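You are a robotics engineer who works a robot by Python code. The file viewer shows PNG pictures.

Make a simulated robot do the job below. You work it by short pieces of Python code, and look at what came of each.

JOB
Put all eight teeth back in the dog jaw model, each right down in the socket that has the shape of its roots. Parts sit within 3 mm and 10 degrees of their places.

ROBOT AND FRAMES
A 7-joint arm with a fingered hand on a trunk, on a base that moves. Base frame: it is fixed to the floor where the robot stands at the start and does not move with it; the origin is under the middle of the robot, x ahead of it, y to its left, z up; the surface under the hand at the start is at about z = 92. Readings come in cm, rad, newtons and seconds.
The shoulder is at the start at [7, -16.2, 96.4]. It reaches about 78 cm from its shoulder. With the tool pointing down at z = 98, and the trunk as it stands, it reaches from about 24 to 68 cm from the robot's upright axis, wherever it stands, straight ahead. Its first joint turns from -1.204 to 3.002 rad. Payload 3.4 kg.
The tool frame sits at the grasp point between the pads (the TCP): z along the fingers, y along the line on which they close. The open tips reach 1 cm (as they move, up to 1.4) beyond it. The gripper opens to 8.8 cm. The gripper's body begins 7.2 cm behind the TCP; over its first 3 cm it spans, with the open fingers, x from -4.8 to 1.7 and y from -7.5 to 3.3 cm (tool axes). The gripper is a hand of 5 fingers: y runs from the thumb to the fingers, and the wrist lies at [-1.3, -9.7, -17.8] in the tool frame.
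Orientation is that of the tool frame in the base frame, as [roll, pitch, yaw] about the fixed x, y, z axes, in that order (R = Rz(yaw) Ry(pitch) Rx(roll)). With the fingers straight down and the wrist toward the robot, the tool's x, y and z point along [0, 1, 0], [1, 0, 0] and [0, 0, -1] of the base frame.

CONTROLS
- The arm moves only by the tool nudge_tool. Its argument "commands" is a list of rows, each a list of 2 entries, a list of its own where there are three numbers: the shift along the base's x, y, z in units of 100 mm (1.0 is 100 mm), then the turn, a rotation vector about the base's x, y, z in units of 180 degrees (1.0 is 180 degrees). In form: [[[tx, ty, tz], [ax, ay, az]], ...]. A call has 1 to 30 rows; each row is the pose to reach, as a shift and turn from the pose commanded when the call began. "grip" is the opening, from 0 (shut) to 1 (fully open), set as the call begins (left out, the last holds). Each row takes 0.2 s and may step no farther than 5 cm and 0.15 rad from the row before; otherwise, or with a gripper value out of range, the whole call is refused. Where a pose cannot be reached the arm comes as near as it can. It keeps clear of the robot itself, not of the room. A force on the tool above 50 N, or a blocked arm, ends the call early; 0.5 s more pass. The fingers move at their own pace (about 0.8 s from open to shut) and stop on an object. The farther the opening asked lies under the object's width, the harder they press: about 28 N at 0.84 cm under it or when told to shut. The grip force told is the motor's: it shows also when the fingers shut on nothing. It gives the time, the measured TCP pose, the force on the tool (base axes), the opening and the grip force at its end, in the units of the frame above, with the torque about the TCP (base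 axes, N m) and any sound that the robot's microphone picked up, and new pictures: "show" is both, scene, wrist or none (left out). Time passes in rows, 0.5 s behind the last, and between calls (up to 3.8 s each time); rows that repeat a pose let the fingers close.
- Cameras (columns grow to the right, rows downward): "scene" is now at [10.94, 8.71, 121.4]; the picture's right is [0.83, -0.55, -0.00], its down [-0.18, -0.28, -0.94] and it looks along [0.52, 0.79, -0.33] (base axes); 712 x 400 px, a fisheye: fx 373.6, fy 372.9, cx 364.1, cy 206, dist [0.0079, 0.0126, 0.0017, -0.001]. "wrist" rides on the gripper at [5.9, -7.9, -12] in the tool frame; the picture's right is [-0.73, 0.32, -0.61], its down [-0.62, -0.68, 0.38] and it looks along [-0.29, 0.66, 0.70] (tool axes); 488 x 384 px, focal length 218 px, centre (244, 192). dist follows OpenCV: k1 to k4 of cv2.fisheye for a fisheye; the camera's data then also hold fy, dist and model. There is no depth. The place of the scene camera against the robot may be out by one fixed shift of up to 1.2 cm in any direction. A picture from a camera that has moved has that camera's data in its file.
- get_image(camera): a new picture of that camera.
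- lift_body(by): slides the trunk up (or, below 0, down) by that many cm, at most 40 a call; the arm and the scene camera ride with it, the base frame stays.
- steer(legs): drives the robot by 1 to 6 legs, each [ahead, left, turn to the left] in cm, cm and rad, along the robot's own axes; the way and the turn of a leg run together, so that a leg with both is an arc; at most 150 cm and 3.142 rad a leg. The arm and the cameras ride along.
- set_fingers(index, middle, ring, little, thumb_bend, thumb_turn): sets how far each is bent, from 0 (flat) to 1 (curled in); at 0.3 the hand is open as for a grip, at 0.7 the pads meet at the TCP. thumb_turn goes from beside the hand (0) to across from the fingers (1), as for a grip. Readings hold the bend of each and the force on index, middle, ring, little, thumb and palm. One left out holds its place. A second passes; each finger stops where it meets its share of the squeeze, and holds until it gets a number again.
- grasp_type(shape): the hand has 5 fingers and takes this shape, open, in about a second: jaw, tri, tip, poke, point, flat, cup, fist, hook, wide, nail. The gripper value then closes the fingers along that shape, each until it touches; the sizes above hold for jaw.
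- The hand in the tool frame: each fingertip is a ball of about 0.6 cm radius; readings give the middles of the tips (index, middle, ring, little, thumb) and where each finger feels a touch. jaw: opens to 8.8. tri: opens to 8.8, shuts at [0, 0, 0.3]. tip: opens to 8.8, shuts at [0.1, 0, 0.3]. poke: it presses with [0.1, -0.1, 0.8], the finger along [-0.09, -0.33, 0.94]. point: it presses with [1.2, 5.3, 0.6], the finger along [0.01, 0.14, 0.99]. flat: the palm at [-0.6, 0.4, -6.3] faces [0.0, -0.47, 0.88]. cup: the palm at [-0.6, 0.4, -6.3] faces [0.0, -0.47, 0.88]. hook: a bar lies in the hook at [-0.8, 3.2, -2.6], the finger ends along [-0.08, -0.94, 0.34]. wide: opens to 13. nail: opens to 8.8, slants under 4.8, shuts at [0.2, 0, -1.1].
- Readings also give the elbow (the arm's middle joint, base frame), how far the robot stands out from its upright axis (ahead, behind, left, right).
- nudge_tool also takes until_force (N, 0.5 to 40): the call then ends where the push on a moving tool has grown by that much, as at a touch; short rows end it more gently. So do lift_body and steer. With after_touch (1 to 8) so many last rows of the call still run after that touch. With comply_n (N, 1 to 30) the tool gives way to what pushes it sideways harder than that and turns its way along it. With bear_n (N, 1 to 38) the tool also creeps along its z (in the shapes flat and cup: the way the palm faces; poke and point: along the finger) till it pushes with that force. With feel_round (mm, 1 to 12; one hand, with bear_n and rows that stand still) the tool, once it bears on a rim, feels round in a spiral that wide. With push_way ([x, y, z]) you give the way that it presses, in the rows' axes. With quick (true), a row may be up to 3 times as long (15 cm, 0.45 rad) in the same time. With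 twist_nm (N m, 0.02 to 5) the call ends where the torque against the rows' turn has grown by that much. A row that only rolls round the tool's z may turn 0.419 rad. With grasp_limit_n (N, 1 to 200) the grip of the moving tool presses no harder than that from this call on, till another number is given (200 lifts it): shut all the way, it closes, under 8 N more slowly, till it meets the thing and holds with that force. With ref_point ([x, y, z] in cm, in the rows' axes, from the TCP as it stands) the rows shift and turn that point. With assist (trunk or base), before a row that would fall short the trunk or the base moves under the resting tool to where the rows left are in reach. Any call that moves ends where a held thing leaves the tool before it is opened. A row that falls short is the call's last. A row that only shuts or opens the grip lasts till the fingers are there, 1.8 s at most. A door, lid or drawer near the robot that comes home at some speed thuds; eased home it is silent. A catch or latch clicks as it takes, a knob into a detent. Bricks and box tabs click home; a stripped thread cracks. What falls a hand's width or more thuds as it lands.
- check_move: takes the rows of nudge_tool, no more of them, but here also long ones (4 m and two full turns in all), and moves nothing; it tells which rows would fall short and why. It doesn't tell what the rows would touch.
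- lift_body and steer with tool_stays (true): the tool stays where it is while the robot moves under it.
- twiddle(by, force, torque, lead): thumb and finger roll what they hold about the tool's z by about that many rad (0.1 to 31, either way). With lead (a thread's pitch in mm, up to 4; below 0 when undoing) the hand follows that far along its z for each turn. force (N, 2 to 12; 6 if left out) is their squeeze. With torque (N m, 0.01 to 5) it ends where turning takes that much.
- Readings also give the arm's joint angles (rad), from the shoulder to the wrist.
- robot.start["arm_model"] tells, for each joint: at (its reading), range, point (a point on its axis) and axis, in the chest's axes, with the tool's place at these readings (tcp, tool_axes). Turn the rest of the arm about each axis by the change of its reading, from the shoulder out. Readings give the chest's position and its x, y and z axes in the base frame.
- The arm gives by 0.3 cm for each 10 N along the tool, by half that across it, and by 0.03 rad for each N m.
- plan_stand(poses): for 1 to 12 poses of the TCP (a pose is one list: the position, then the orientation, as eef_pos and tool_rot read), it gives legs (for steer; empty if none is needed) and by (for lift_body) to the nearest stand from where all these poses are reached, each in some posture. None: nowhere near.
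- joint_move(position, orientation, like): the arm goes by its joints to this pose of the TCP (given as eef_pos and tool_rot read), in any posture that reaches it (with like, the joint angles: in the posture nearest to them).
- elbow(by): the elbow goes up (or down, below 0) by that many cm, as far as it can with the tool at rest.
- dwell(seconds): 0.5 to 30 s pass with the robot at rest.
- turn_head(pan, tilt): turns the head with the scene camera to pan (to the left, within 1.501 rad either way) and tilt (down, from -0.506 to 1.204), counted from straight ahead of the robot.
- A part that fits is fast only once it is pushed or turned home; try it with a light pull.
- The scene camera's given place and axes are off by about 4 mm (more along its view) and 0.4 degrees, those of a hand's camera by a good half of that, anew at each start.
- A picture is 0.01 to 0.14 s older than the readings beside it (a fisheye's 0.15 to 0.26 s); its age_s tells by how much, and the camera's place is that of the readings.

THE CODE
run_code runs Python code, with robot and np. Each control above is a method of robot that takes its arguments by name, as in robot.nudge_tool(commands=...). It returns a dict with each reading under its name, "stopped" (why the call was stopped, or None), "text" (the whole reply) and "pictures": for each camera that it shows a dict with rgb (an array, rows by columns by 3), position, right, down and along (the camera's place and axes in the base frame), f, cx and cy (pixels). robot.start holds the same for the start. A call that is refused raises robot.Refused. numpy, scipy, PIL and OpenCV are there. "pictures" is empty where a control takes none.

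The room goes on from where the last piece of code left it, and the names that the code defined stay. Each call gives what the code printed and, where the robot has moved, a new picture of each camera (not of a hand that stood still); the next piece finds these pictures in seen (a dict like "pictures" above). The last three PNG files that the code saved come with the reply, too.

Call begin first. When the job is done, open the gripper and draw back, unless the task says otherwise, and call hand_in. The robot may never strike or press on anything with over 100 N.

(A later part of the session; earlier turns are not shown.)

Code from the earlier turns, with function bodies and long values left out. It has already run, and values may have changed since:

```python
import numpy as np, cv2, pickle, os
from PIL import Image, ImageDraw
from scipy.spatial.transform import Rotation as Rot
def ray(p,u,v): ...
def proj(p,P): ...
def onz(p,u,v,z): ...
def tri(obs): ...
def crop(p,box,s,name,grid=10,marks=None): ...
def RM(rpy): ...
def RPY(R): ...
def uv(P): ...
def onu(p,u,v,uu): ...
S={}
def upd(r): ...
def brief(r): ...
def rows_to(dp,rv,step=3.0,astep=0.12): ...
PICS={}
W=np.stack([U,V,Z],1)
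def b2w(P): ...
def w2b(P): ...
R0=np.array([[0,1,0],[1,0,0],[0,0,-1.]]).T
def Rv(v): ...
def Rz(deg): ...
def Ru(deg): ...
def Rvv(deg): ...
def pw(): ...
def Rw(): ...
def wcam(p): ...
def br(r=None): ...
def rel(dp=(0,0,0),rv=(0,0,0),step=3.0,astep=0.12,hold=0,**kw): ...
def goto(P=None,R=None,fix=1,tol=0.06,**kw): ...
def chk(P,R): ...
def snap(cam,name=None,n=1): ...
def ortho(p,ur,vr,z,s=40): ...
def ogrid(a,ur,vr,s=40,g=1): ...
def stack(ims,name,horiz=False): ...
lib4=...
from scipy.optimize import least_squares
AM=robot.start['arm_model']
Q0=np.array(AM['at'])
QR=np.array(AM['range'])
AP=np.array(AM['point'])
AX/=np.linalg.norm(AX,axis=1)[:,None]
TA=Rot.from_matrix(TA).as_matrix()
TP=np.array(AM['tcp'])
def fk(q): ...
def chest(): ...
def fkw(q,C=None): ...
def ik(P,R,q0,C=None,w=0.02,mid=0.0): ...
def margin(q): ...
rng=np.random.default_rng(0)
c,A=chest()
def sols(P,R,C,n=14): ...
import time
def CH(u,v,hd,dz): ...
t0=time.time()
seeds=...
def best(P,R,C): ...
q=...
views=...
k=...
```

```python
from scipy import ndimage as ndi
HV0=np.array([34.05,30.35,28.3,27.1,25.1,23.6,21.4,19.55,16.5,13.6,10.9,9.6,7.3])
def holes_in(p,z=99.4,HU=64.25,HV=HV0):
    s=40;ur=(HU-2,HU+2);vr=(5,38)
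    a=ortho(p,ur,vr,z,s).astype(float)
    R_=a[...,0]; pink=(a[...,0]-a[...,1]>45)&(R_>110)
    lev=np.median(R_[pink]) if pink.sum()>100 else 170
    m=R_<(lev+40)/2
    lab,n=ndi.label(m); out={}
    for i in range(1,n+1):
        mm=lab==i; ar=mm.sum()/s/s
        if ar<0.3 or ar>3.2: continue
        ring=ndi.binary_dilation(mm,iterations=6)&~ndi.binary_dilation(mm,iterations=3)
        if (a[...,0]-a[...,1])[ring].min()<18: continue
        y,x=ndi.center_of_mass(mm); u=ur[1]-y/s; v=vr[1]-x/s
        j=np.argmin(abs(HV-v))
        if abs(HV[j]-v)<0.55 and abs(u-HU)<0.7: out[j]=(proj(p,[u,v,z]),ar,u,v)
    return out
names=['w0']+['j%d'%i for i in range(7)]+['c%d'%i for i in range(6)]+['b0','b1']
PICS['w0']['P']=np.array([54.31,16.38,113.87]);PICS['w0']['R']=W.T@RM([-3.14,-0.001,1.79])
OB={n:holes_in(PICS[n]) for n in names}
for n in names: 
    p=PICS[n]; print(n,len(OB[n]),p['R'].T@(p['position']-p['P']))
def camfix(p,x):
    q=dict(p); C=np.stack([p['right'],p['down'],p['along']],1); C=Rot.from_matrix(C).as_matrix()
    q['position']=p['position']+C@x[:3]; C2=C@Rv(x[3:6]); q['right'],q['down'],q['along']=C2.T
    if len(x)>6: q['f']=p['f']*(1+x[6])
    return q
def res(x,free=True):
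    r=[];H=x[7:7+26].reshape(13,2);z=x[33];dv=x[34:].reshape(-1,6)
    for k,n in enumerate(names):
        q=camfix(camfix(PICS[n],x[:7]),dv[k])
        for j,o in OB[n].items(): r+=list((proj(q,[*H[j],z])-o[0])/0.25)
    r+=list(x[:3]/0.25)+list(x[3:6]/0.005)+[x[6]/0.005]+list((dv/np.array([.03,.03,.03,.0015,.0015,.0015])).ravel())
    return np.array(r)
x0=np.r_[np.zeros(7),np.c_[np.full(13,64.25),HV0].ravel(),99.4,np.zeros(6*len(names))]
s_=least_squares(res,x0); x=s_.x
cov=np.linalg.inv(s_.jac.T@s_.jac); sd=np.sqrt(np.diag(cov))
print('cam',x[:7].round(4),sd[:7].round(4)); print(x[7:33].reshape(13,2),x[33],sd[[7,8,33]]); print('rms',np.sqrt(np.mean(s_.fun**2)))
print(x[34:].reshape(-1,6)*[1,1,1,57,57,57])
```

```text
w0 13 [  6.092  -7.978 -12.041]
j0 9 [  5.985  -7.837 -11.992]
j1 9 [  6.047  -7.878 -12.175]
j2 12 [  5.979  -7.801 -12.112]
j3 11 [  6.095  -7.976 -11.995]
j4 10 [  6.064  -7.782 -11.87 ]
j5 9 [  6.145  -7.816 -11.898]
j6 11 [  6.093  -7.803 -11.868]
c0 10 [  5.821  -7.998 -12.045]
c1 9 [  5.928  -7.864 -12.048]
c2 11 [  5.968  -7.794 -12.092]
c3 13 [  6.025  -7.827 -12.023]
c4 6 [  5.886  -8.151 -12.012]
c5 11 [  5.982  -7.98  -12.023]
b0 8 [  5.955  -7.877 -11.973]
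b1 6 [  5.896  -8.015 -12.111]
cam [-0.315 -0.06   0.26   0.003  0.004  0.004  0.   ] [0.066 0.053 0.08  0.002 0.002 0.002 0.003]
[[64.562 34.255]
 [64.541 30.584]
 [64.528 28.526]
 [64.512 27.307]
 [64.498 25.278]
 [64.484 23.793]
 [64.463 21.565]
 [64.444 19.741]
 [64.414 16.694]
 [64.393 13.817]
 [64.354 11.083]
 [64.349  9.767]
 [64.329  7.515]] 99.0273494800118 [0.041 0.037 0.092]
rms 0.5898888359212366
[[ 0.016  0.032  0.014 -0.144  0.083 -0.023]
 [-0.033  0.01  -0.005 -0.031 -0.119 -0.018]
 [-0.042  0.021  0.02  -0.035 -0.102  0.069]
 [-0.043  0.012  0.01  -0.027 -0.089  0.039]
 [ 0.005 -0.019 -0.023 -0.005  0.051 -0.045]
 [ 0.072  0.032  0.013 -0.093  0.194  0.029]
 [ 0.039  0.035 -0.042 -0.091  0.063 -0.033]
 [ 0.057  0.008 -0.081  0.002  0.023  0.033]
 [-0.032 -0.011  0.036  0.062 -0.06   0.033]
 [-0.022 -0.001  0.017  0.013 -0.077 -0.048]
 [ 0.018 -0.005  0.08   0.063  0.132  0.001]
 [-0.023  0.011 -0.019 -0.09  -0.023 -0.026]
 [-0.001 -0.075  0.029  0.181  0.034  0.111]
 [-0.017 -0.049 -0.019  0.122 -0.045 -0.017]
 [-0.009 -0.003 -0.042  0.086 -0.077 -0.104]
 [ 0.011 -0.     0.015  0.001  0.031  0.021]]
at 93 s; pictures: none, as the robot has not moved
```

```python
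MC=np.mean([PICS[n]['R'].T@(PICS[n]['position']-PICS[n]['P']) for n in names],0)
MR=Rot.from_matrix([PICS[n]['R'].T@np.stack([PICS[n][k] for k in ('right','down','along')],1) for n in names]).mean().as_matrix()
print(MC,MR)
print([np.degrees(Rot.from_matrix(MR.T@PICS[n]['R'].T@np.stack([PICS[n][k] for k in ('right','down','along')],1)).as_rotvec()).round(2) for n in names])
def fromtcp(p,a=1.0,b=1.0):
    q=dict(p); C0=Rot.from_matrix(np.stack([p['right'],p['down'],p['along']],1)).as_matrix(); C1=p['R']@MR
    C=C0@Rv(b*Rot.from_matrix(C0.T@C1).as_rotvec())
    q['position']=(1-a)*p['position']+a*(p['P']+p['R']@MC); q['right'],q['down'],q['along']=C.T; return q
def fit(a,b):
    PP={n:fromtcp(PICS[n],a,b) for n in names}
    def res(x):
        r=[];H=x[7:33].reshape(13,2);z=x[33]
        for k,n in enumerate(names):
            q=camfix(PP[n],x[:7]); js=list(OB[n]); 
            r+=list(((proj(q,np.c_[H[js],np.full(len(js),z)])-np.array([OB[n][j][0] for j in js]))).ravel())
        return np.r_[r,x[:3]/0.25*2,x[3:6]/0.005*2,x[6]/0.002]
    s_=least_squares(res,x0[:34]); return s_
for a,b in [(0,0),(1,1),(.5,.5),(1,0),(0,1)]:
    s_=fit(a,b); print(a,b,'rms',np.sqrt(np.mean(s_.fun**2)).round(3),s_.x[:7].round(4),s_.x[[7,8,31,32,33]])
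```

```text
[  5.998  -7.899 -12.017] [[-0.726 -0.623 -0.29 ]
 [ 0.323 -0.681  0.657]
 [-0.607  0.384  0.696]]
[array([ 0.01, -0.01,  0.03]), array([-0.08, -0.03, -0.  ]), array([-0.06,  0.05, -0.07]), array([-0.  , -0.03, -0.02]), array([0.15, 0.12, 0.05]), array([ 0.08, -0.03,  0.01]), array([-0.03,  0.09, -0.06]), array([-0.01, -0.05, -0.06]), array([0.11, 0.02, 0.08]), array([-0.21,  0.09,  0.03]), array([ 0.02, -0.11, -0.08]), array([-0.01, -0.13,  0.08]), array([ 0.04,  0.  , -0.01]), array([-0.09,  0.  , -0.05]), array([-0.11,  0.  ,  0.09]), array([ 0.17, -0.01, -0.01])]
0 0 rms 0.741 [-0.351 -0.177  0.236 -0.002  0.004  0.002  0.001] [64.588 34.297 64.364  7.423 98.959]
1 1 rms 0.632 [-0.127 -0.029  0.108 -0.     0.001  0.003  0.001] [64.445 34.138 64.203  7.371 99.164]
0.5 0.5 rms 0.541 [-0.239 -0.102  0.172 -0.001  0.003  0.003  0.001] [64.516 34.216 64.284  7.399 99.063]
1 0 rms 0.721 [-0.178 -0.029  0.205 -0.003  0.001  0.005  0.001] [64.523 34.14  64.184  7.32  99.017]
0 1 rms 0.789 [-0.295 -0.179  0.133  0.     0.004 -0.     0.002] [64.509 34.297 64.383  7.472 99.109]
at 93 s; pictures: none, as the robot has not moved
```

```python
s_=fit(.5,.5); XW=s_.x[:7].copy(); HOLE=np.c_[s_.x[7:33].reshape(13,2),np.full(13,s_.x[33])]; ZG=s_.x[33]
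print(HOLE)
def cw(p,a=.5): return camfix(fromtcp(p,a,a),XW)
tipsm=np.mean([PICS[n]['tips'] for n in names[1:]],0); print(tipsm, np.std([PICS[n]['tips'] for n in names[1:]],0))
def circ(q,C,r,n=24):
    d=C-q['position'];d/=np.linalg.norm(d);a=np.cross(d,[0,0,1.]);a/=np.linalg.norm(a);b=np.cross(d,a)
    t=np.linspace(0,2*np.pi,n,endpoint=False); return proj(q,C+r*(np.cos(t)[:,None]*a+np.sin(t)[:,None]*b))
def dots(im,box,s,pts,col=(0,255,0),rr=1):
    d=ImageDraw.Draw(im)
    for m in pts:
        X=(m[0]-box[0]+.5)*s;Y=(m[1]-box[1]+.5)*s; d.ellipse([X-rr,Y-rr,X+rr,Y+rr],fill=col)
    return im
p=PICS['b7']; box=(205,190,285,290); im=crop(p,box,10,None,10)
for q,col in ((cw(p,1),(0,255,0)),(fromtcp(p,1,1),(255,0,0))):
    for i in (0,4): dots(im,box,10,circ(q,p['P']+p['R']@tipsm[i],0.6),col,2)
im.save('a.png')
```

```text
[[64.516 34.216 99.063]
 [64.487 30.531 99.063]
 [64.473 28.469 99.063]
 [64.457 27.248 99.063]
 [64.446 25.211 99.063]
 [64.432 23.721 99.063]
 [64.412 21.485 99.063]
 [64.396 19.653 99.063]
 [64.364 16.596 99.063]
 [64.329 13.702 99.063]
 [64.279 10.954 99.063]
 [64.3    9.646 99.063]
 [64.284  7.399 99.063]]
[[-0.06  1.82  0.4 ]
 [-0.7  -0.48 -3.97]
 [-2.04 -0.62 -4.54]
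 [-3.07 -0.65 -5.2 ]
 [ 0.   -2.    0.26]] [[0. 0. 0.]
 [0. 0. 0.]
 [0. 0. 0.]
 [0. 0. 0.]
 [0. 0. 0.]]
at 93 s; pictures: a.png
```

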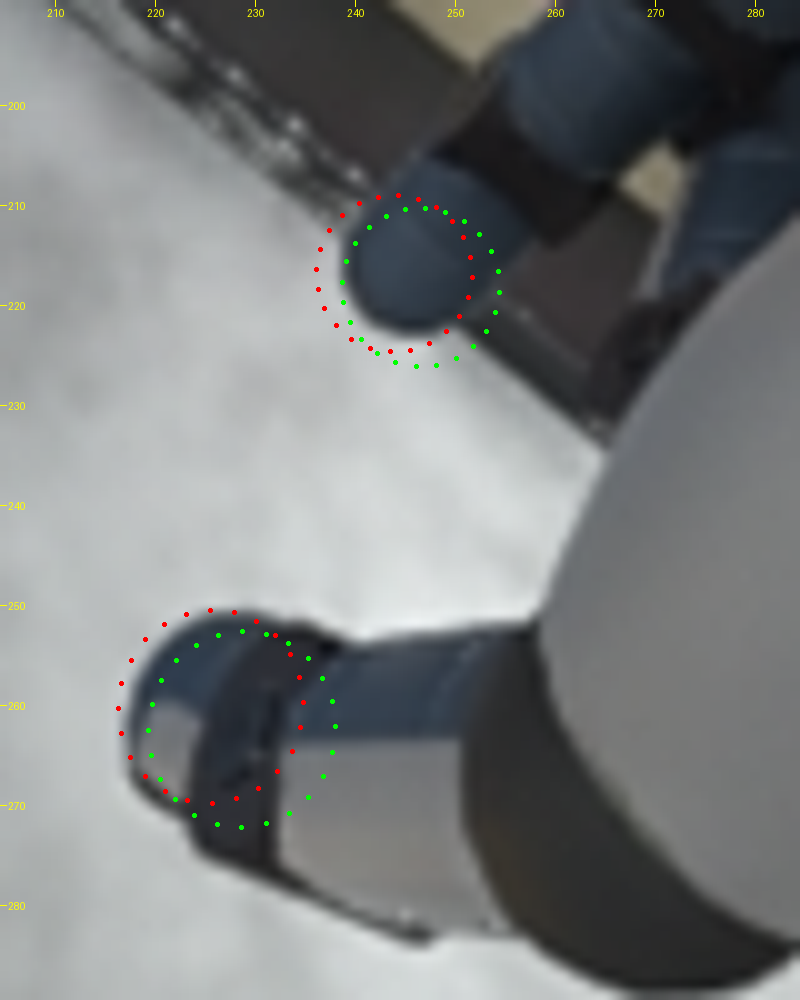

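```python
PP={n:fromtcp(PICS[n],.5,.5) for n in names}
p7=PICS['b7']; q7=fromtcp(p7,1,1); T7=p7['P']+tipsm[[0,4]]@p7['R'].T; nom=proj(q7,T7)
def res(x):
    r=[];H=x[7:33].reshape(13,2);z=x[33]
    for k,n in enumerate(names):
        q=camfix(PP[n],x[:7]); js=list(OB[n])
        r+=list(((proj(q,np.c_[H[js],np.full(len(js),z)])-np.array([OB[n][j][0] for j in js]))).ravel())
    return np.r_[r,x[:3]/0.25*2,x[3:6]/0.005*2,x[6]/0.002,2.0*(proj(camfix(q7,x[:7]),T7)-nom-[1.5,0.3]).ravel()]
s_=least_squares(res,x0[:34]); print(np.sqrt(np.mean(s_.fun**2)),s_.x[:7].round(4))
XW=s_.x[:7].copy(); HOLE=np.c_[s_.x[7:33].reshape(13,2),np.full(13,s_.x[33])]; ZG=s_.x[33]; print(HOLE)
B={n:cw(PICS[n]) for n in PICS if n[0] in 'bjcw'}
X,e=tri([(B['b0'],160,244),(B['b1'],710-488,285),(B['b7'],1660-1464,573-384),(B['w0'],133,240)]);print(X,e)
X2,e=tri([(B['b2'],992-976,145),(B['b3'],1551-1464,193),(B['b4'],159,539-384),(B['b5'],582-488,490-384),(B['c1'],603-488,47)]);print(X2,e)
TG={'P1':(53.7,46.9),'M1':(53.7,39.3),'M3':(53.6,31.9),'P3':(53.5,24.2),'P4':(48.4,46.9),'C':(48.3,39.3),'P2':(48.2,31.9),'M2':(48.2,24.2)}
def crown(q,c,z,half=(2.2,4)):
    s=40;ur=(c[0]-half[0],c[0]+half[0]);vr=(c[1]-half[1],c[1]+half[1])
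    a=ortho(q,ur,vr,z,s).astype(float); m=(a[...,0]>0.72*a[...,2])&(a[...,0]>75)
    lab,n=ndi.label(m); l=lab[int(half[0]*s),int(half[1]*s)]
    if l==0: return None
    y,x=np.nonzero(lab==l); 
    return np.array([ur[1]-y.max()/s,ur[1]-y.min()/s,vr[1]-x.max()/s,vr[1]-x.min()/s])
for t,c_ in TG.items():
    for n in ('b0','b1','b2','b3'):
        q=B[n]; px=proj(q,[*c_,96])
        if 20<px[0]<200 and 20<px[1]<365:
            e=crown(q,c_,95.9)
            if e is not None: print(t,n,'camoff',(q['position'][:2]-c_).round(1),e.round(2),'ctr %.2f %.2f size %.2f %.2f'%(e[:2].mean(),e[2:].mean(),e[1]-e[0],e[3]-e[2]))
stack([crop(PICS['c1'],(0,0,130,290),4,None,20),crop(PICS['b6'],(0,40,260,320),4,None,20)],'a.png',True)
```

```text
0.581024151969256 [-0.164 -0.042  0.123  0.     0.002  0.004  0.001]
[[64.497 34.18  99.129]
 [64.46  30.489 99.129]
 [64.446 28.425 99.129]
 [64.429 27.203 99.129]
 [64.417 25.165 99.129]
 [64.404 23.674 99.129]
 [64.384 21.438 99.129]
 [64.371 19.606 99.129]
 [64.342 16.551 99.129]
 [64.297 13.661 99.129]
 [64.243 10.92  99.129]
 [64.261  9.611 99.129]
 [64.242  7.369 99.129]]
[55.969 20.925 95.439] [array([-0.1,  0.8]), array([ 0.3, -0.8]), array([-0.3, -0.4]), array([0. , 0.4])]
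[56.308 50.589 95.329] [array([-0.5, -0.2]), array([-0.6, -1.1]), array([0.3, 0.1]), array([ 0.7, -0.8]), array([-1.5,  0.6])]
P1 b2 camoff [-5.7 -6.8] [53.05 54.55 46.12 47.9 ] ctr 53.80 47.01 size 1.50 1.77
P1 b3 camoff [-5.5 -1. ] [53.08 54.58 46.15 47.75] ctr 53.83 46.95 size 1.50 1.60
M1 b1 camoff [-5.7 -7.2] [52.45 55.23 36.7  42.22] ctr 53.84 39.46 size 2.78 5.52
M1 b2 camoff [-5.7  0.8] [52.42 55.2  36.5  42.38] ctr 53.81 39.44 size 2.77 5.88
M1 b3 camoff [-5.5  6.6] [52.5  55.25 36.3  42.32] ctr 53.88 39.31 size 2.75 6.02
M3 b1 camoff [-5.6  0.2] [52.7  54.53 31.22 32.9 ] ctr 53.61 32.06 size 1.83 1.68
M3 b2 camoff [-5.6  8.2] [52.65 54.5  30.9  32.85] ctr 53.58 31.88 size 1.85 1.95
P3 b0 camoff [-5.3 -0. ] [52.85 54.55 23.05 26.08] ctr 53.70 24.56 size 1.70 3.03
P3 b1 camoff [-5.5  7.9] [52.75 54.45 22.85 26.08] ctr 53.60 24.46 size 1.70 3.22
P4 b3 camoff [-0.2 -1. ] [47.68 49.42 45.15 48.8 ] ctr 48.55 46.97 size 1.75 3.65
C b2 camoff [-0.3  0.8] [47.32 49.52 37.42 40.95] ctr 48.42 39.19 size 2.20 3.52
C b3 camoff [-0.1  6.6] [47.38 49.58 36.47 40.92] ctr 48.48 38.70 size 2.20 4.45
P2 b1 camoff [-0.2  0.2] [47.68 49.03 30.78 33.4 ] ctr 48.35 32.09 size 1.35 2.62
P2 b2 camoff [-0.2  8.2] [47.63 48.98 30.52 33.38] ctr 48.30 31.95 size 1.35 2.85
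M2 b0 camoff [ 0. -0.] [47.38 49.48 23.15 26.08] ctr 48.43 24.61 size 2.10 2.93
M2 b1 camoff [-0.2  7.9] [47.25 49.32 22.95 26.08] ctr 48.29 24.51 size 2.07 3.12
at 93 s; pictures: a.png
```

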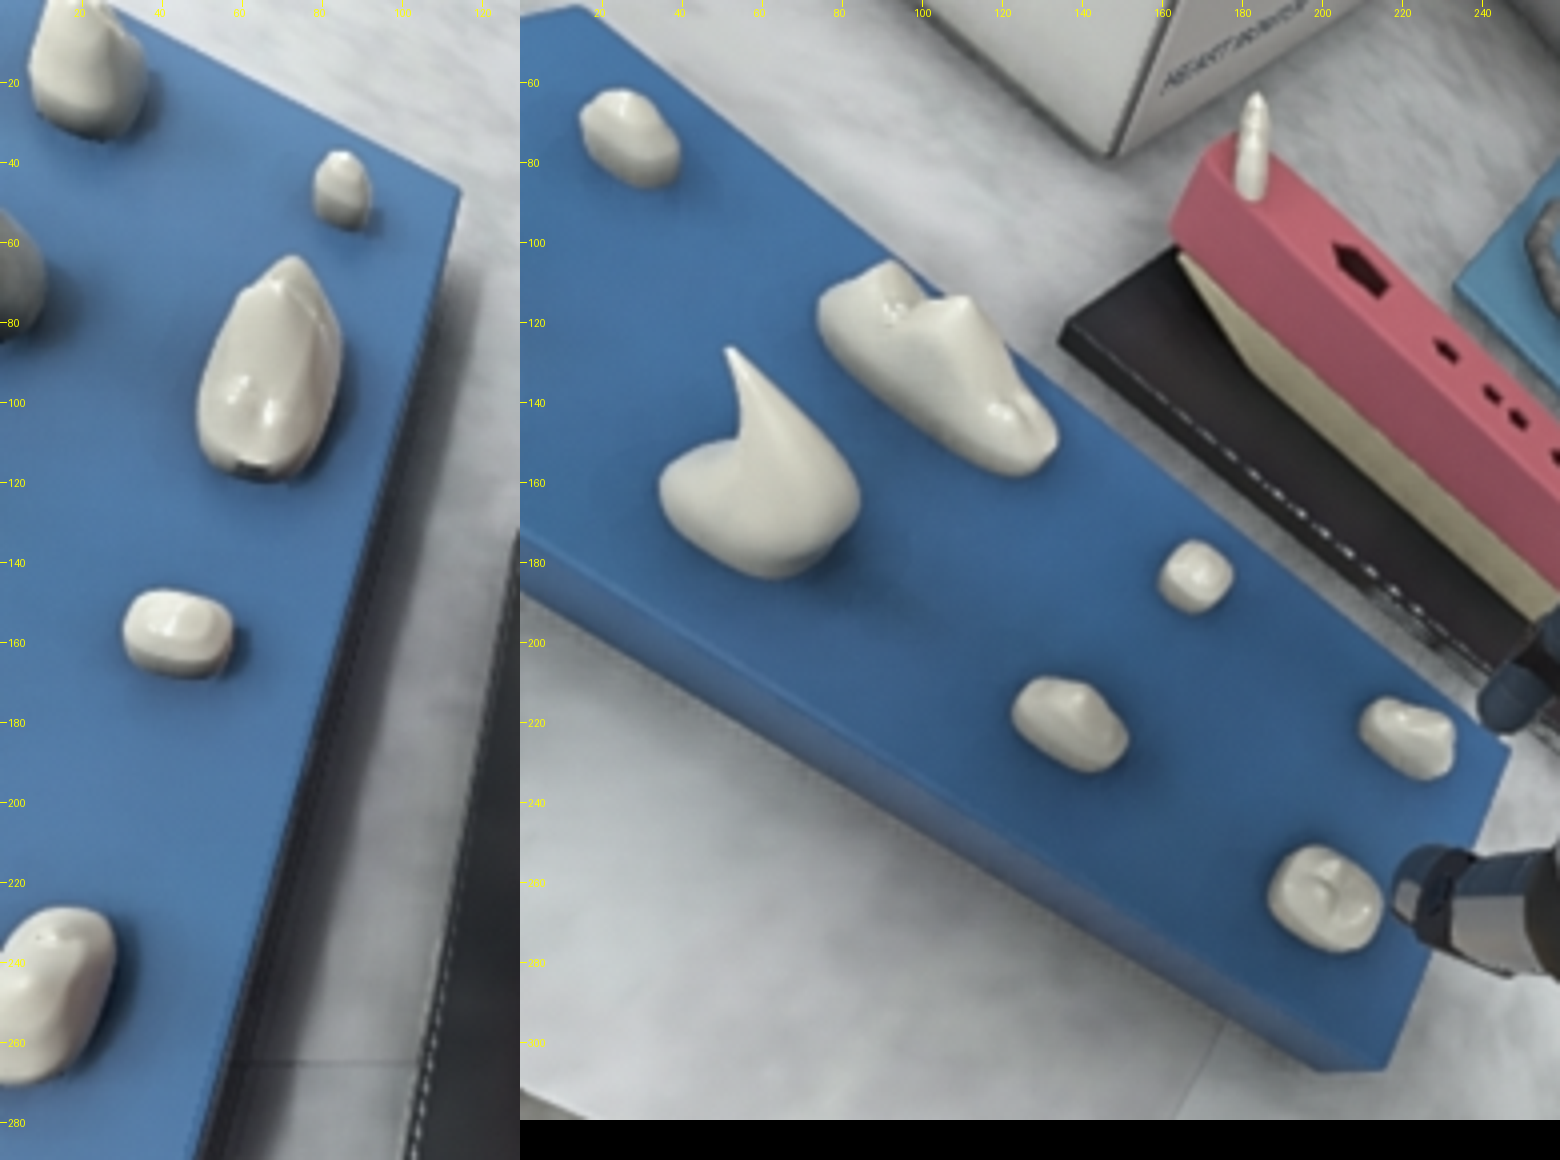

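```python
ZB=95.35
TG={'M2':(48.35,24.6),'P2':(48.35,32.08),'C':(48.42,39.45),'P4':(48.52,46.95),'P3':(53.65,24.55),'M3':(53.65,32.05),'M1':(53.75,39.45),'P1':(53.82,46.95)}
RW=Rz(-0.54)@R0
def look(name='a.png',wb=(170,170,300,310),ss=6,n=2,at=None,half=45):
    w=snap('wrist',None,n); s=snap('scene',None,n)
    c=proj(s,pw()+[0,0,-1] if at is None else at); bx=(c[0]-half,c[1]-half,c[0]+half,c[1]+half)
    H=(wb[3]-wb[1])*ss
    stack([crop(w,wb,ss,None,10),crop(s,bx,H/(2*half),None,10)],name,True)
    S['w']=w;S['s']=s
    return w,s
goto([56,22,106],RW)
r=upd(robot.grasp_type(shape='tri')); rel(grip=0.38,hold=3)
goto([*TG['M2'],103],RW); goto([*TG['M2'],98.3],RW,step=1.5); br(); print(S['r']['fingertips'],S['r']['joint angles'])
w,s=look()
```

```text
t 102.3 P [48.4  24.66 98.43] rv [-0.2  0.1 -0.6] F [-1.1 -0.4 -0.3] M [-0.02 -0.03 -0.02] w 3.31 gf 0.1 ff [0.0, 0.1, 0.0, 0.1, 0.0, 0.0] stop None []
[[0.74, 2.23, 0.35], [-0.63, 2.23, 0.28], [-2.04, -0.62, -4.54], [-3.07, -0.65, -5.2], [0.02, -2.34, 0.32]] [2.695, 0.243, -2.019, 2.005, 1.897, -1.114, 1.585]
at 102 s; pictures: scene, wrist, a.png
```

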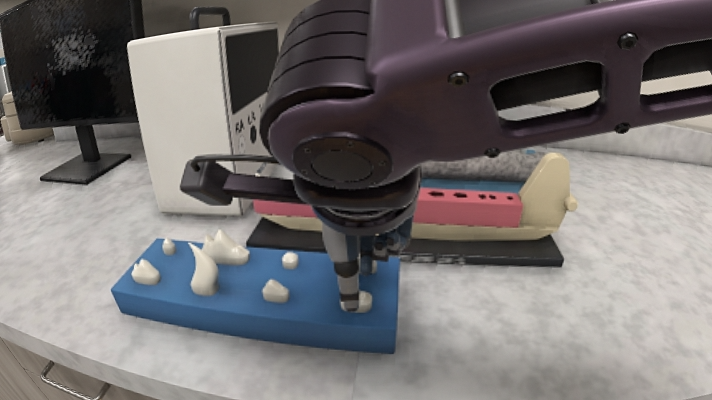

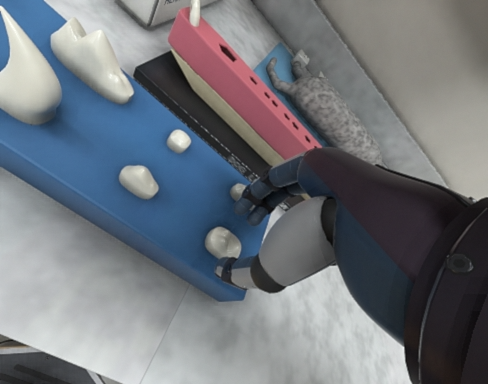

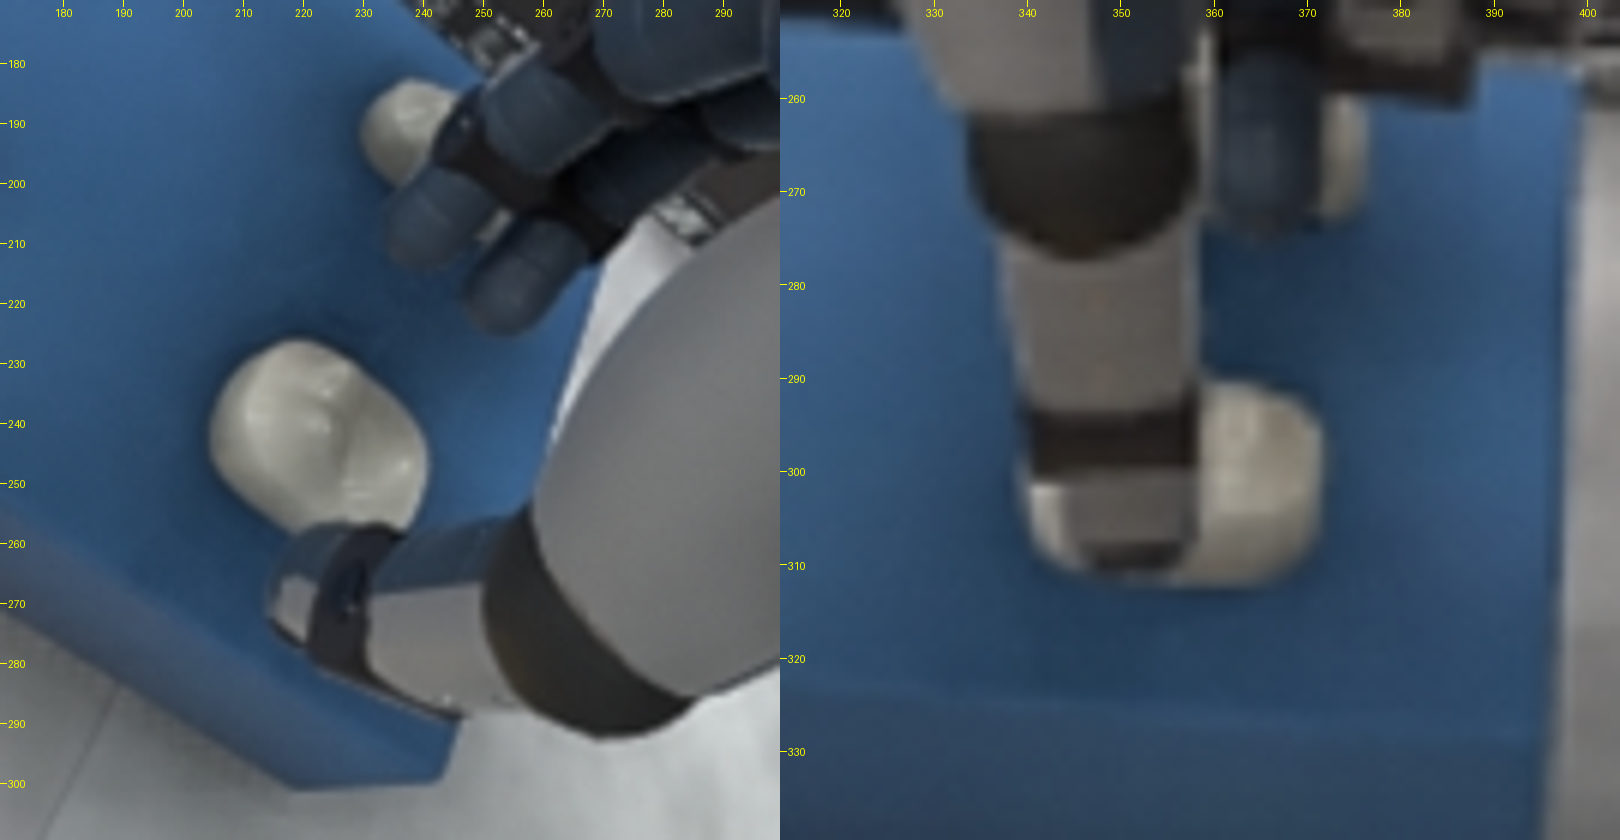

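```python
goto([*TG['M2'],96.9],RW,step=0.7); br()
r=rel([0,0,-1.0],step=0.07,until_force=2.5); br(); print(r['text'])
w,s=look()
```

```text
t 103.6 P [48.38 24.52 96.9 ] rv [ 0.2 -0.3 -0.2] F [-0.1  0.5  0. ] M [-0.02  0.02 -0.03] w 3.31 gf 0.1 ff [0.0, 0.1, 0.0, 0.0, 0.0, 0.0] stop None []
t 105.7 P [48.45 24.65 96.57] rv [ 0.2 -0.3 -0. ] F [-0.4 -0.4  1.4] M [0.03 0.05 0.  ] w 3.31 gf 0.2 ff [0.0, 0.0, 0.0, 0.1, 0.6, 0.1] stop stopped in row 8: the force on the tool changed by as much as was asked; the commanded pose now lies on the row's line, as far along as the tool got []
time: 105.7
eef_pos: [41.83, 34.71, 96.57]
tool_rot: [3.137, -0.003, 1.792]
force: [-0.3, -0.5, 1.4]
moment: [0.02, 0.06, 0.0]
width: 3.31
finger_force: 0.2
shape: tri
bend: [0.55, 0.55, 0.95, 0.96, 0.56, 1.0]
finger forces: [0.0, 0.0, 0.0, 0.1, 0.6, 0.1]
fingertips: [[0.74, 2.23, 0.35], [-0.63, 2.23, 0.28], [-2.04, -0.62, -4.54], [-3.07, -0.65, -5.2], [0.02, -2.34, 0.32]]
touch: [-, -, -, -, [0.29, -2.69, 0.99]]
joint angles: [2.658, 0.243, -2.019, 2.054, 1.824, -1.094, 1.653]
elbow: [30.36, 6.81, 122.74]
joints allow a turn about the tool's z of: [1.047, -2.269]
trunk travel left (down, up): [-45.0, 49.0]
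robot x, y, heading: [4.13, 22.79, 0.221]
stands out: [44.9, 26.1, 26.1, 27.9]
chest position: [4.09, 22.48, 96.39]
chest axes: [[0.9763, 0.2163, -0.0003], [-0.2163, 0.9763, 0.0009], [0.0005, -0.0008, 1.0]]
head pan, tilt: [0.099, 0.499]
stopped in row 8: the force on the tool changed by as much as was asked; the commanded pose now lies on the row's line, as far along as the tool got
at 106 s; pictures: scene, wrist, a.png
```

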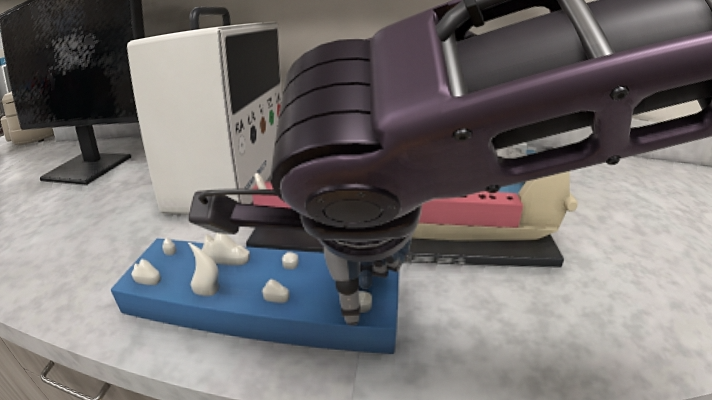

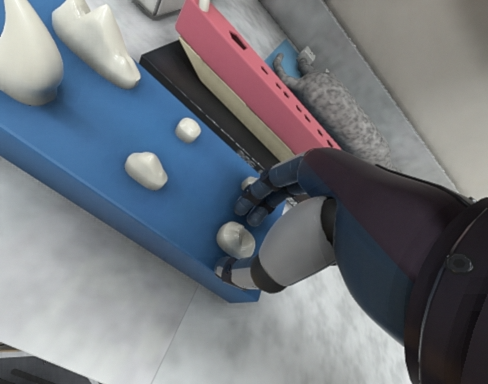

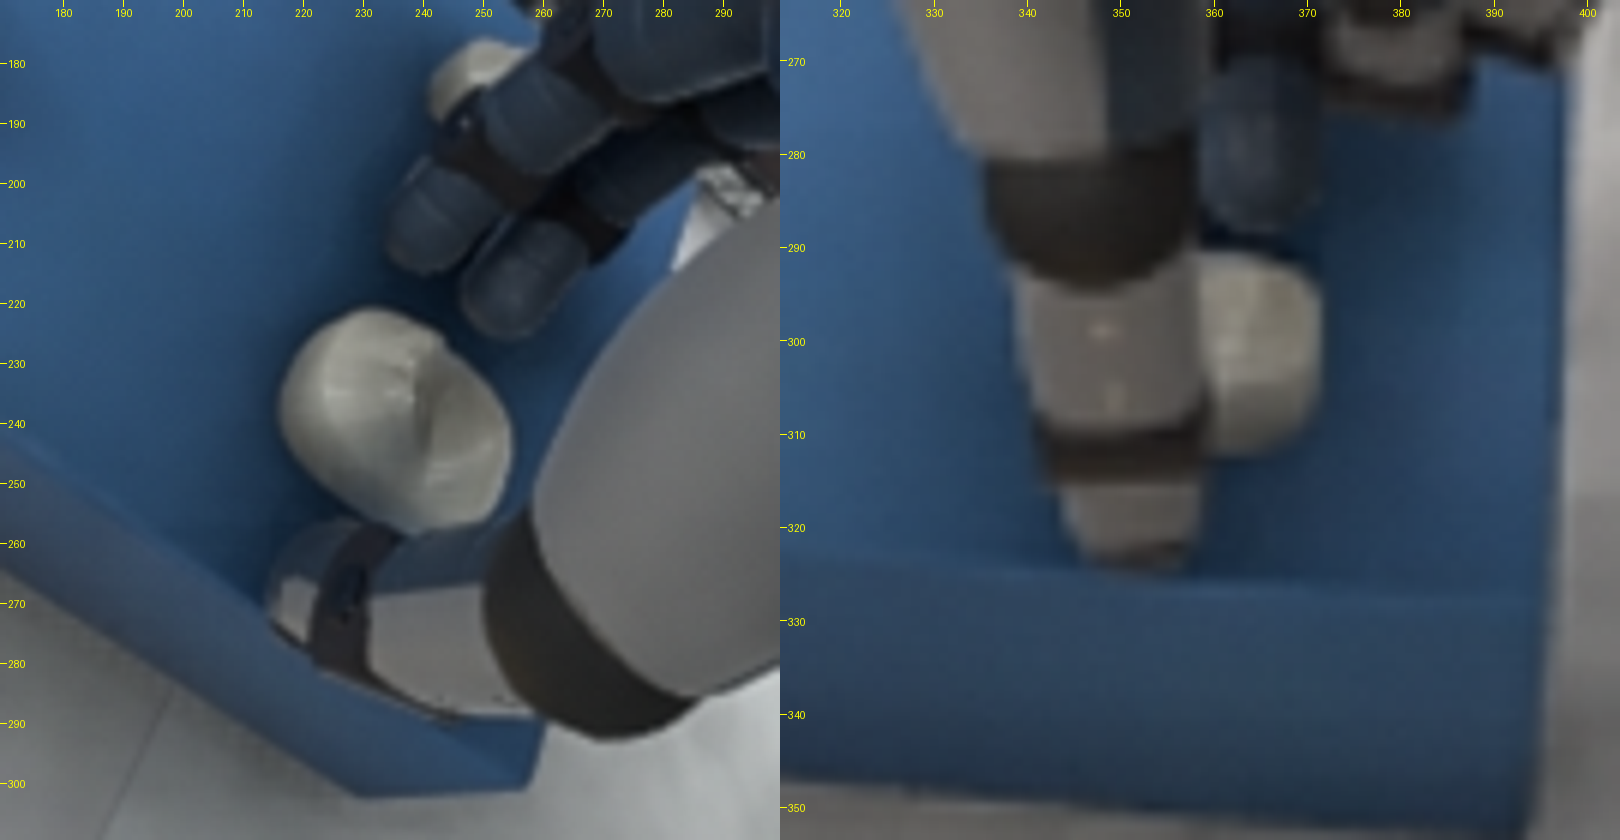

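```python
ZB=95.5
def fb():
    r=S['r']; print('  tips',r['fingertips'][0],r['fingertips'][1],r['fingertips'][4],'touch',r.get('touch'))
r=rel([-0.07,-0.03,0.08]); br()
r=rel(grip=0.0,grasp_limit_n=10,hold=6); br(); fb()
w,s=look(); PICS['gM2']=w
```

```text
t 106.5 P [48.41 24.63 96.59] rv [ 0.2 -0.3 -0. ] F [-0.2 -0.3  0.6] M [ 0.01 -0.02  0.03] w 3.26 gf 0.0 ff [0.1, 0.0, 0.0, 0.0, 0.0, 0.0] stop None []
t 108.8 P [48.41 24.64 96.59] rv [ 0.2 -0.3 -0. ] F [-0.1  0.5  0.5] M [ 0.02 -0.02  0.  ] w 1.35 gf 9.9 ff [4.7, 4.9, 0.0, 0.1, 9.5, 0.0] stop None []
  tips [0.65, 1.33, 0.36] [-0.74, 1.26, 0.28] [0.05, -1.35, 0.13] touch [[0.69, 0.89, 0.25], [-0.7, 0.92, 0.39], None, None, [0.01, -0.96, 0.31]]
at 109 s; pictures: scene, wrist, a.png
```

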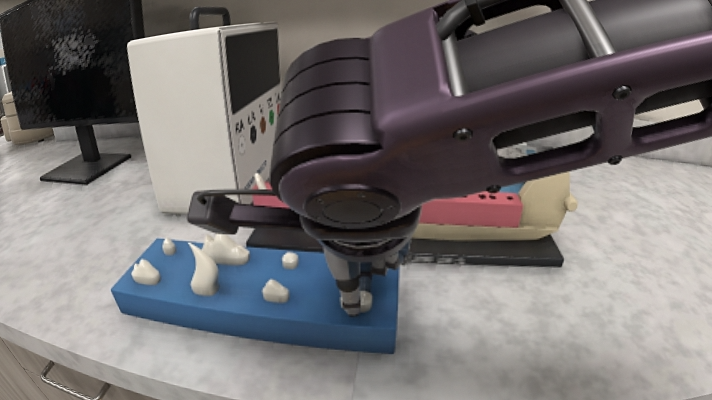

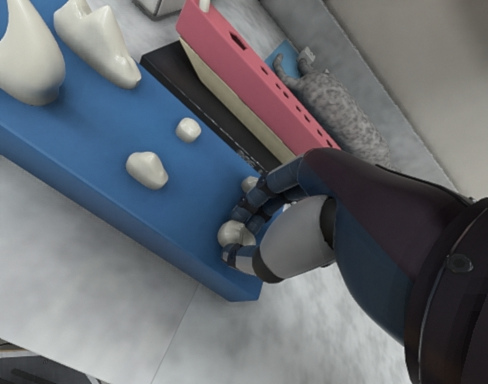

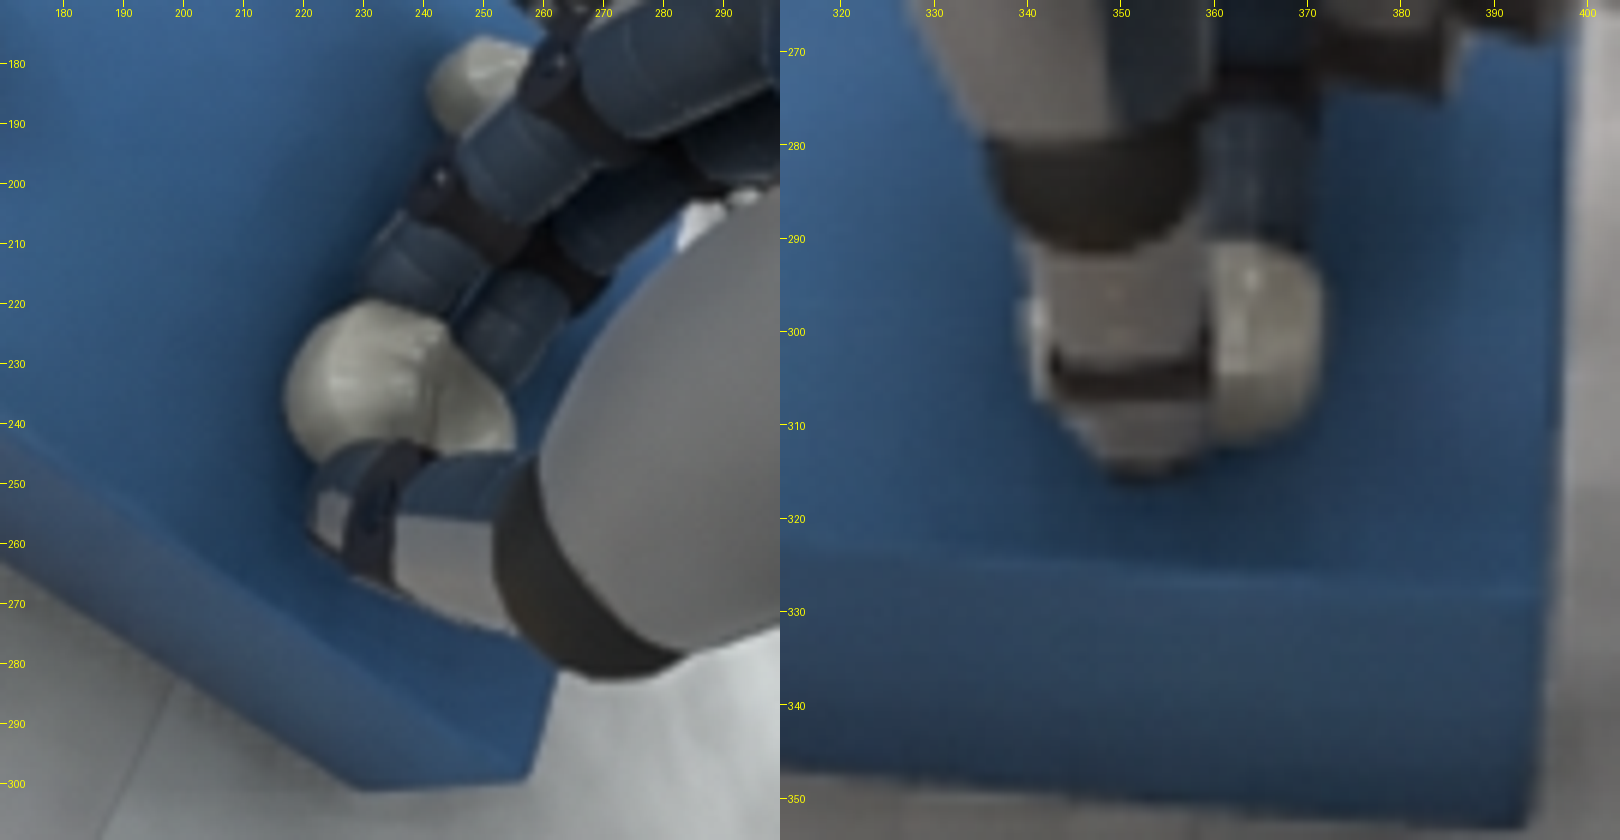

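```python
GP={'M2':(pw(),Rw())}
r=rel([0,0,1.5],step=0.2,until_force=6); br(); fb()
if not r['stopped']:
    r=rel([0,0,2.5],step=0.4,until_force=6); br(); fb()
w,s=look()
```

```text
t 110.7 P [48.32 24.72 98.35] rv [ 0.2 -0.3 -0.2] F [-0.2  0.1  0.8] M [-0.03  0.01 -0.01] w 1.36 gf 10.0 ff [4.5, 4.9, 0.0, 0.0, 9.3, 0.0] stop None []
  tips [0.65, 1.33, 0.36] [-0.74, 1.26, 0.28] [0.07, -1.4, 0.25] touch [[0.7, 0.87, 0.34], [-0.66, 0.85, 0.31], None, None, [-0.06, -0.89, 0.29]]
t 112.5 P [ 48.34  24.61 100.71] rv [ 0.2 -0.3 -0. ] F [0.5 0.9 0. ] M [0. 0. 0.] w 1.36 gf 9.7 ff [4.5, 4.9, 0.0, 0.0, 9.3, 0.1] stop None []
  tips [0.65, 1.33, 0.36] [-0.74, 1.26, 0.28] [0.07, -1.4, 0.25] touch [[0.73, 0.86, 0.32], [-0.67, 0.82, 0.2], None, None, [-0.05, -0.89, 0.3]]
at 113 s; pictures: scene, wrist, a.png
```

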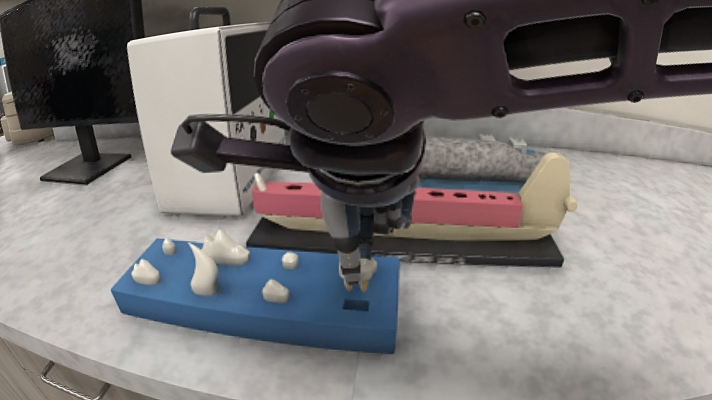

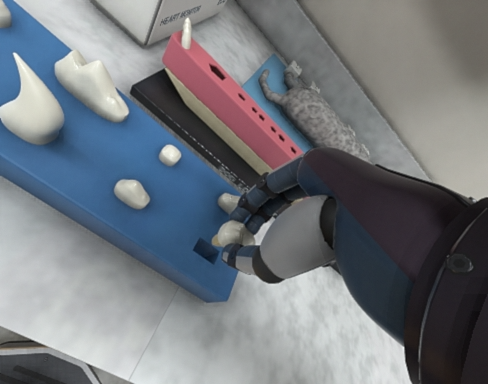

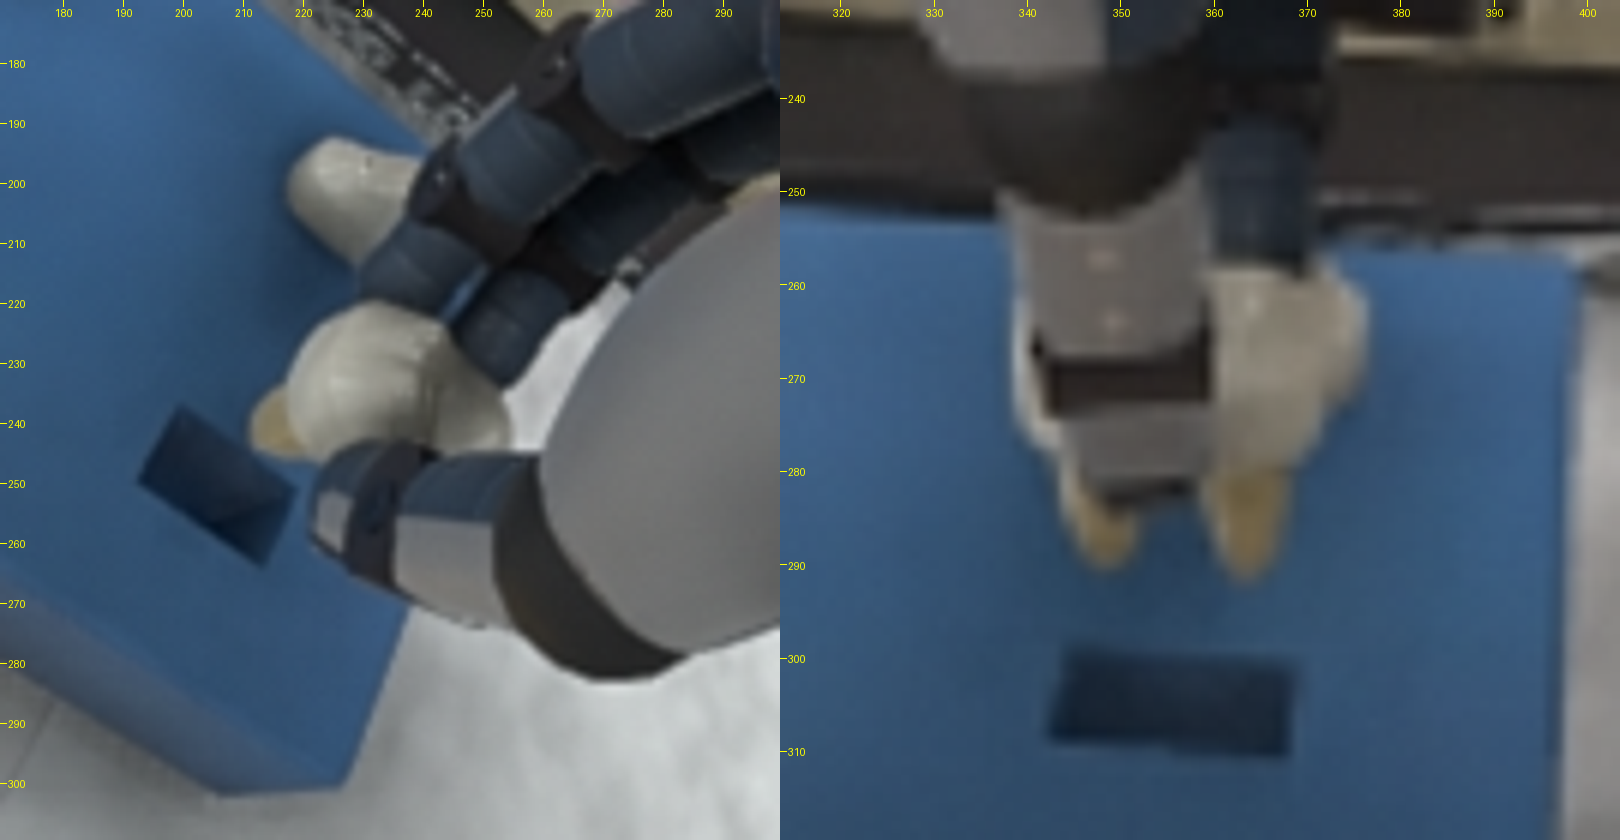

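```python
PICS['hM2']=w
rel([0,0,5],step=1.5); br()
print(s['position'])
for P,R in [([42,24,118],RW),([40,24,116],Ru(45)@RW),([38,27,118],Ru(70)@RW),([36,27,118],Ru(90)@RW),([38,27,118],Rz(30)@Ru(70)@RW),([38,27,118],Rz(60)@Ru(70)@RW),([36,27,118],Rz(45)@Ru(90)@RW),([38,25,120],Rvv(30)@Ru(60)@RW)]:
    print(P,chk(P,R).split('\n')[0][:160])
```

```text
t 113.7 P [ 48.35  24.6  105.68] rv [ 0.2 -0.3 -0.2] F [ 0.1  0.2 -0.1] M [-0.01  0.02  0.02] w 1.36 gf 9.9 ff [4.4, 4.9, 0.1, 0.0, 9.4, 0.0] stop None []
[ 24.082  21.895 119.71 ]
[42, 24, 118] would fall short: row 1 (row 1: joint 1, 6 at its end (1 is at the shoulder); short by 4.1 cm and 0.0 rad; the last pose is in reach with the trunk moved by 10.
[40, 24, 116] every row is in reach
[38, 27, 118] every row is in reach
[36, 27, 118] every row is in reach
[38, 27, 118] every row is in reach
[38, 27, 118] every row is in reach
[36, 27, 118] every row is in reach
[38, 25, 120] every row is in reach
at 114 s; pictures: scene, wrist
```

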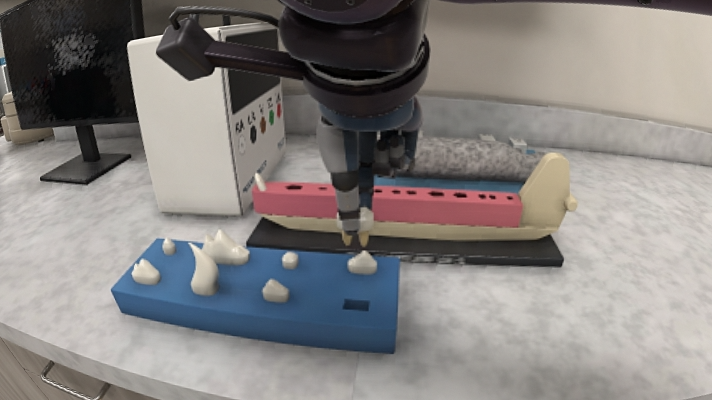

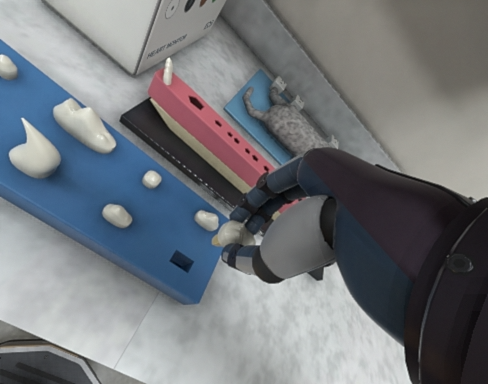

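```python
goto([46,24,112],Ru(20)@RW,fix=0)
r=robot.turn_head(pan=0.1,tilt=0.1)
goto([41,24,118],Rz(10)@Ru(70)@RW,fix=0); br(); s1=snap('scene','iM2a',4)
t=chk([39,24,118],Rz(60)@Ru(90)@RW); print(t)
goto([39,24,118],Rz(60)@Ru(90)@RW,fix=0); br(); s2=snap('scene','iM2b',4)
def zoom(s,half=55,sc=7,off=(0,0,1.5)):
    c=proj(s,s['P']+s['R']@np.array(off)); return crop(s,(c[0]-half,c[1]-half,c[0]+half,c[1]+half),sc,None,20)
stack([zoom(s1),zoom(s2)],'a.png',True)
```

```text
t 118.1 P [ 40.93  23.86 117.96] rv [69.5  6.4  8.1] F [-0.2 -1.   0. ] M [0.01 0.04 0.01] w 1.25 gf 9.9 ff [4.5, 4.8, 0.0, 0.0, 9.2, 0.0] stop None []
every row is in reach
fingertips at the last pose, as now bent (base frame): [[32.9, 33.4, 118.6], [32.9, 33.4, 117.2], [38.0, 30.1, 115.8], [38.3, 29.8, 114.8], [32.1, 30.8, 118.0]]
t 120.2 P [ 39.03  23.89 118.  ] rv [81.  46.9 46.9] F [ 0.4  0.8 -0.5] M [-0.02 -0.02 -0.01] w 1.25 gf 10.2 ff [4.4, 4.7, 0.1, 0.1, 8.9, 0.1] stop None []
at 120 s; hardest press of base, trunk or arm so far: 33 N; pictures: scene, wrist, a.png
```

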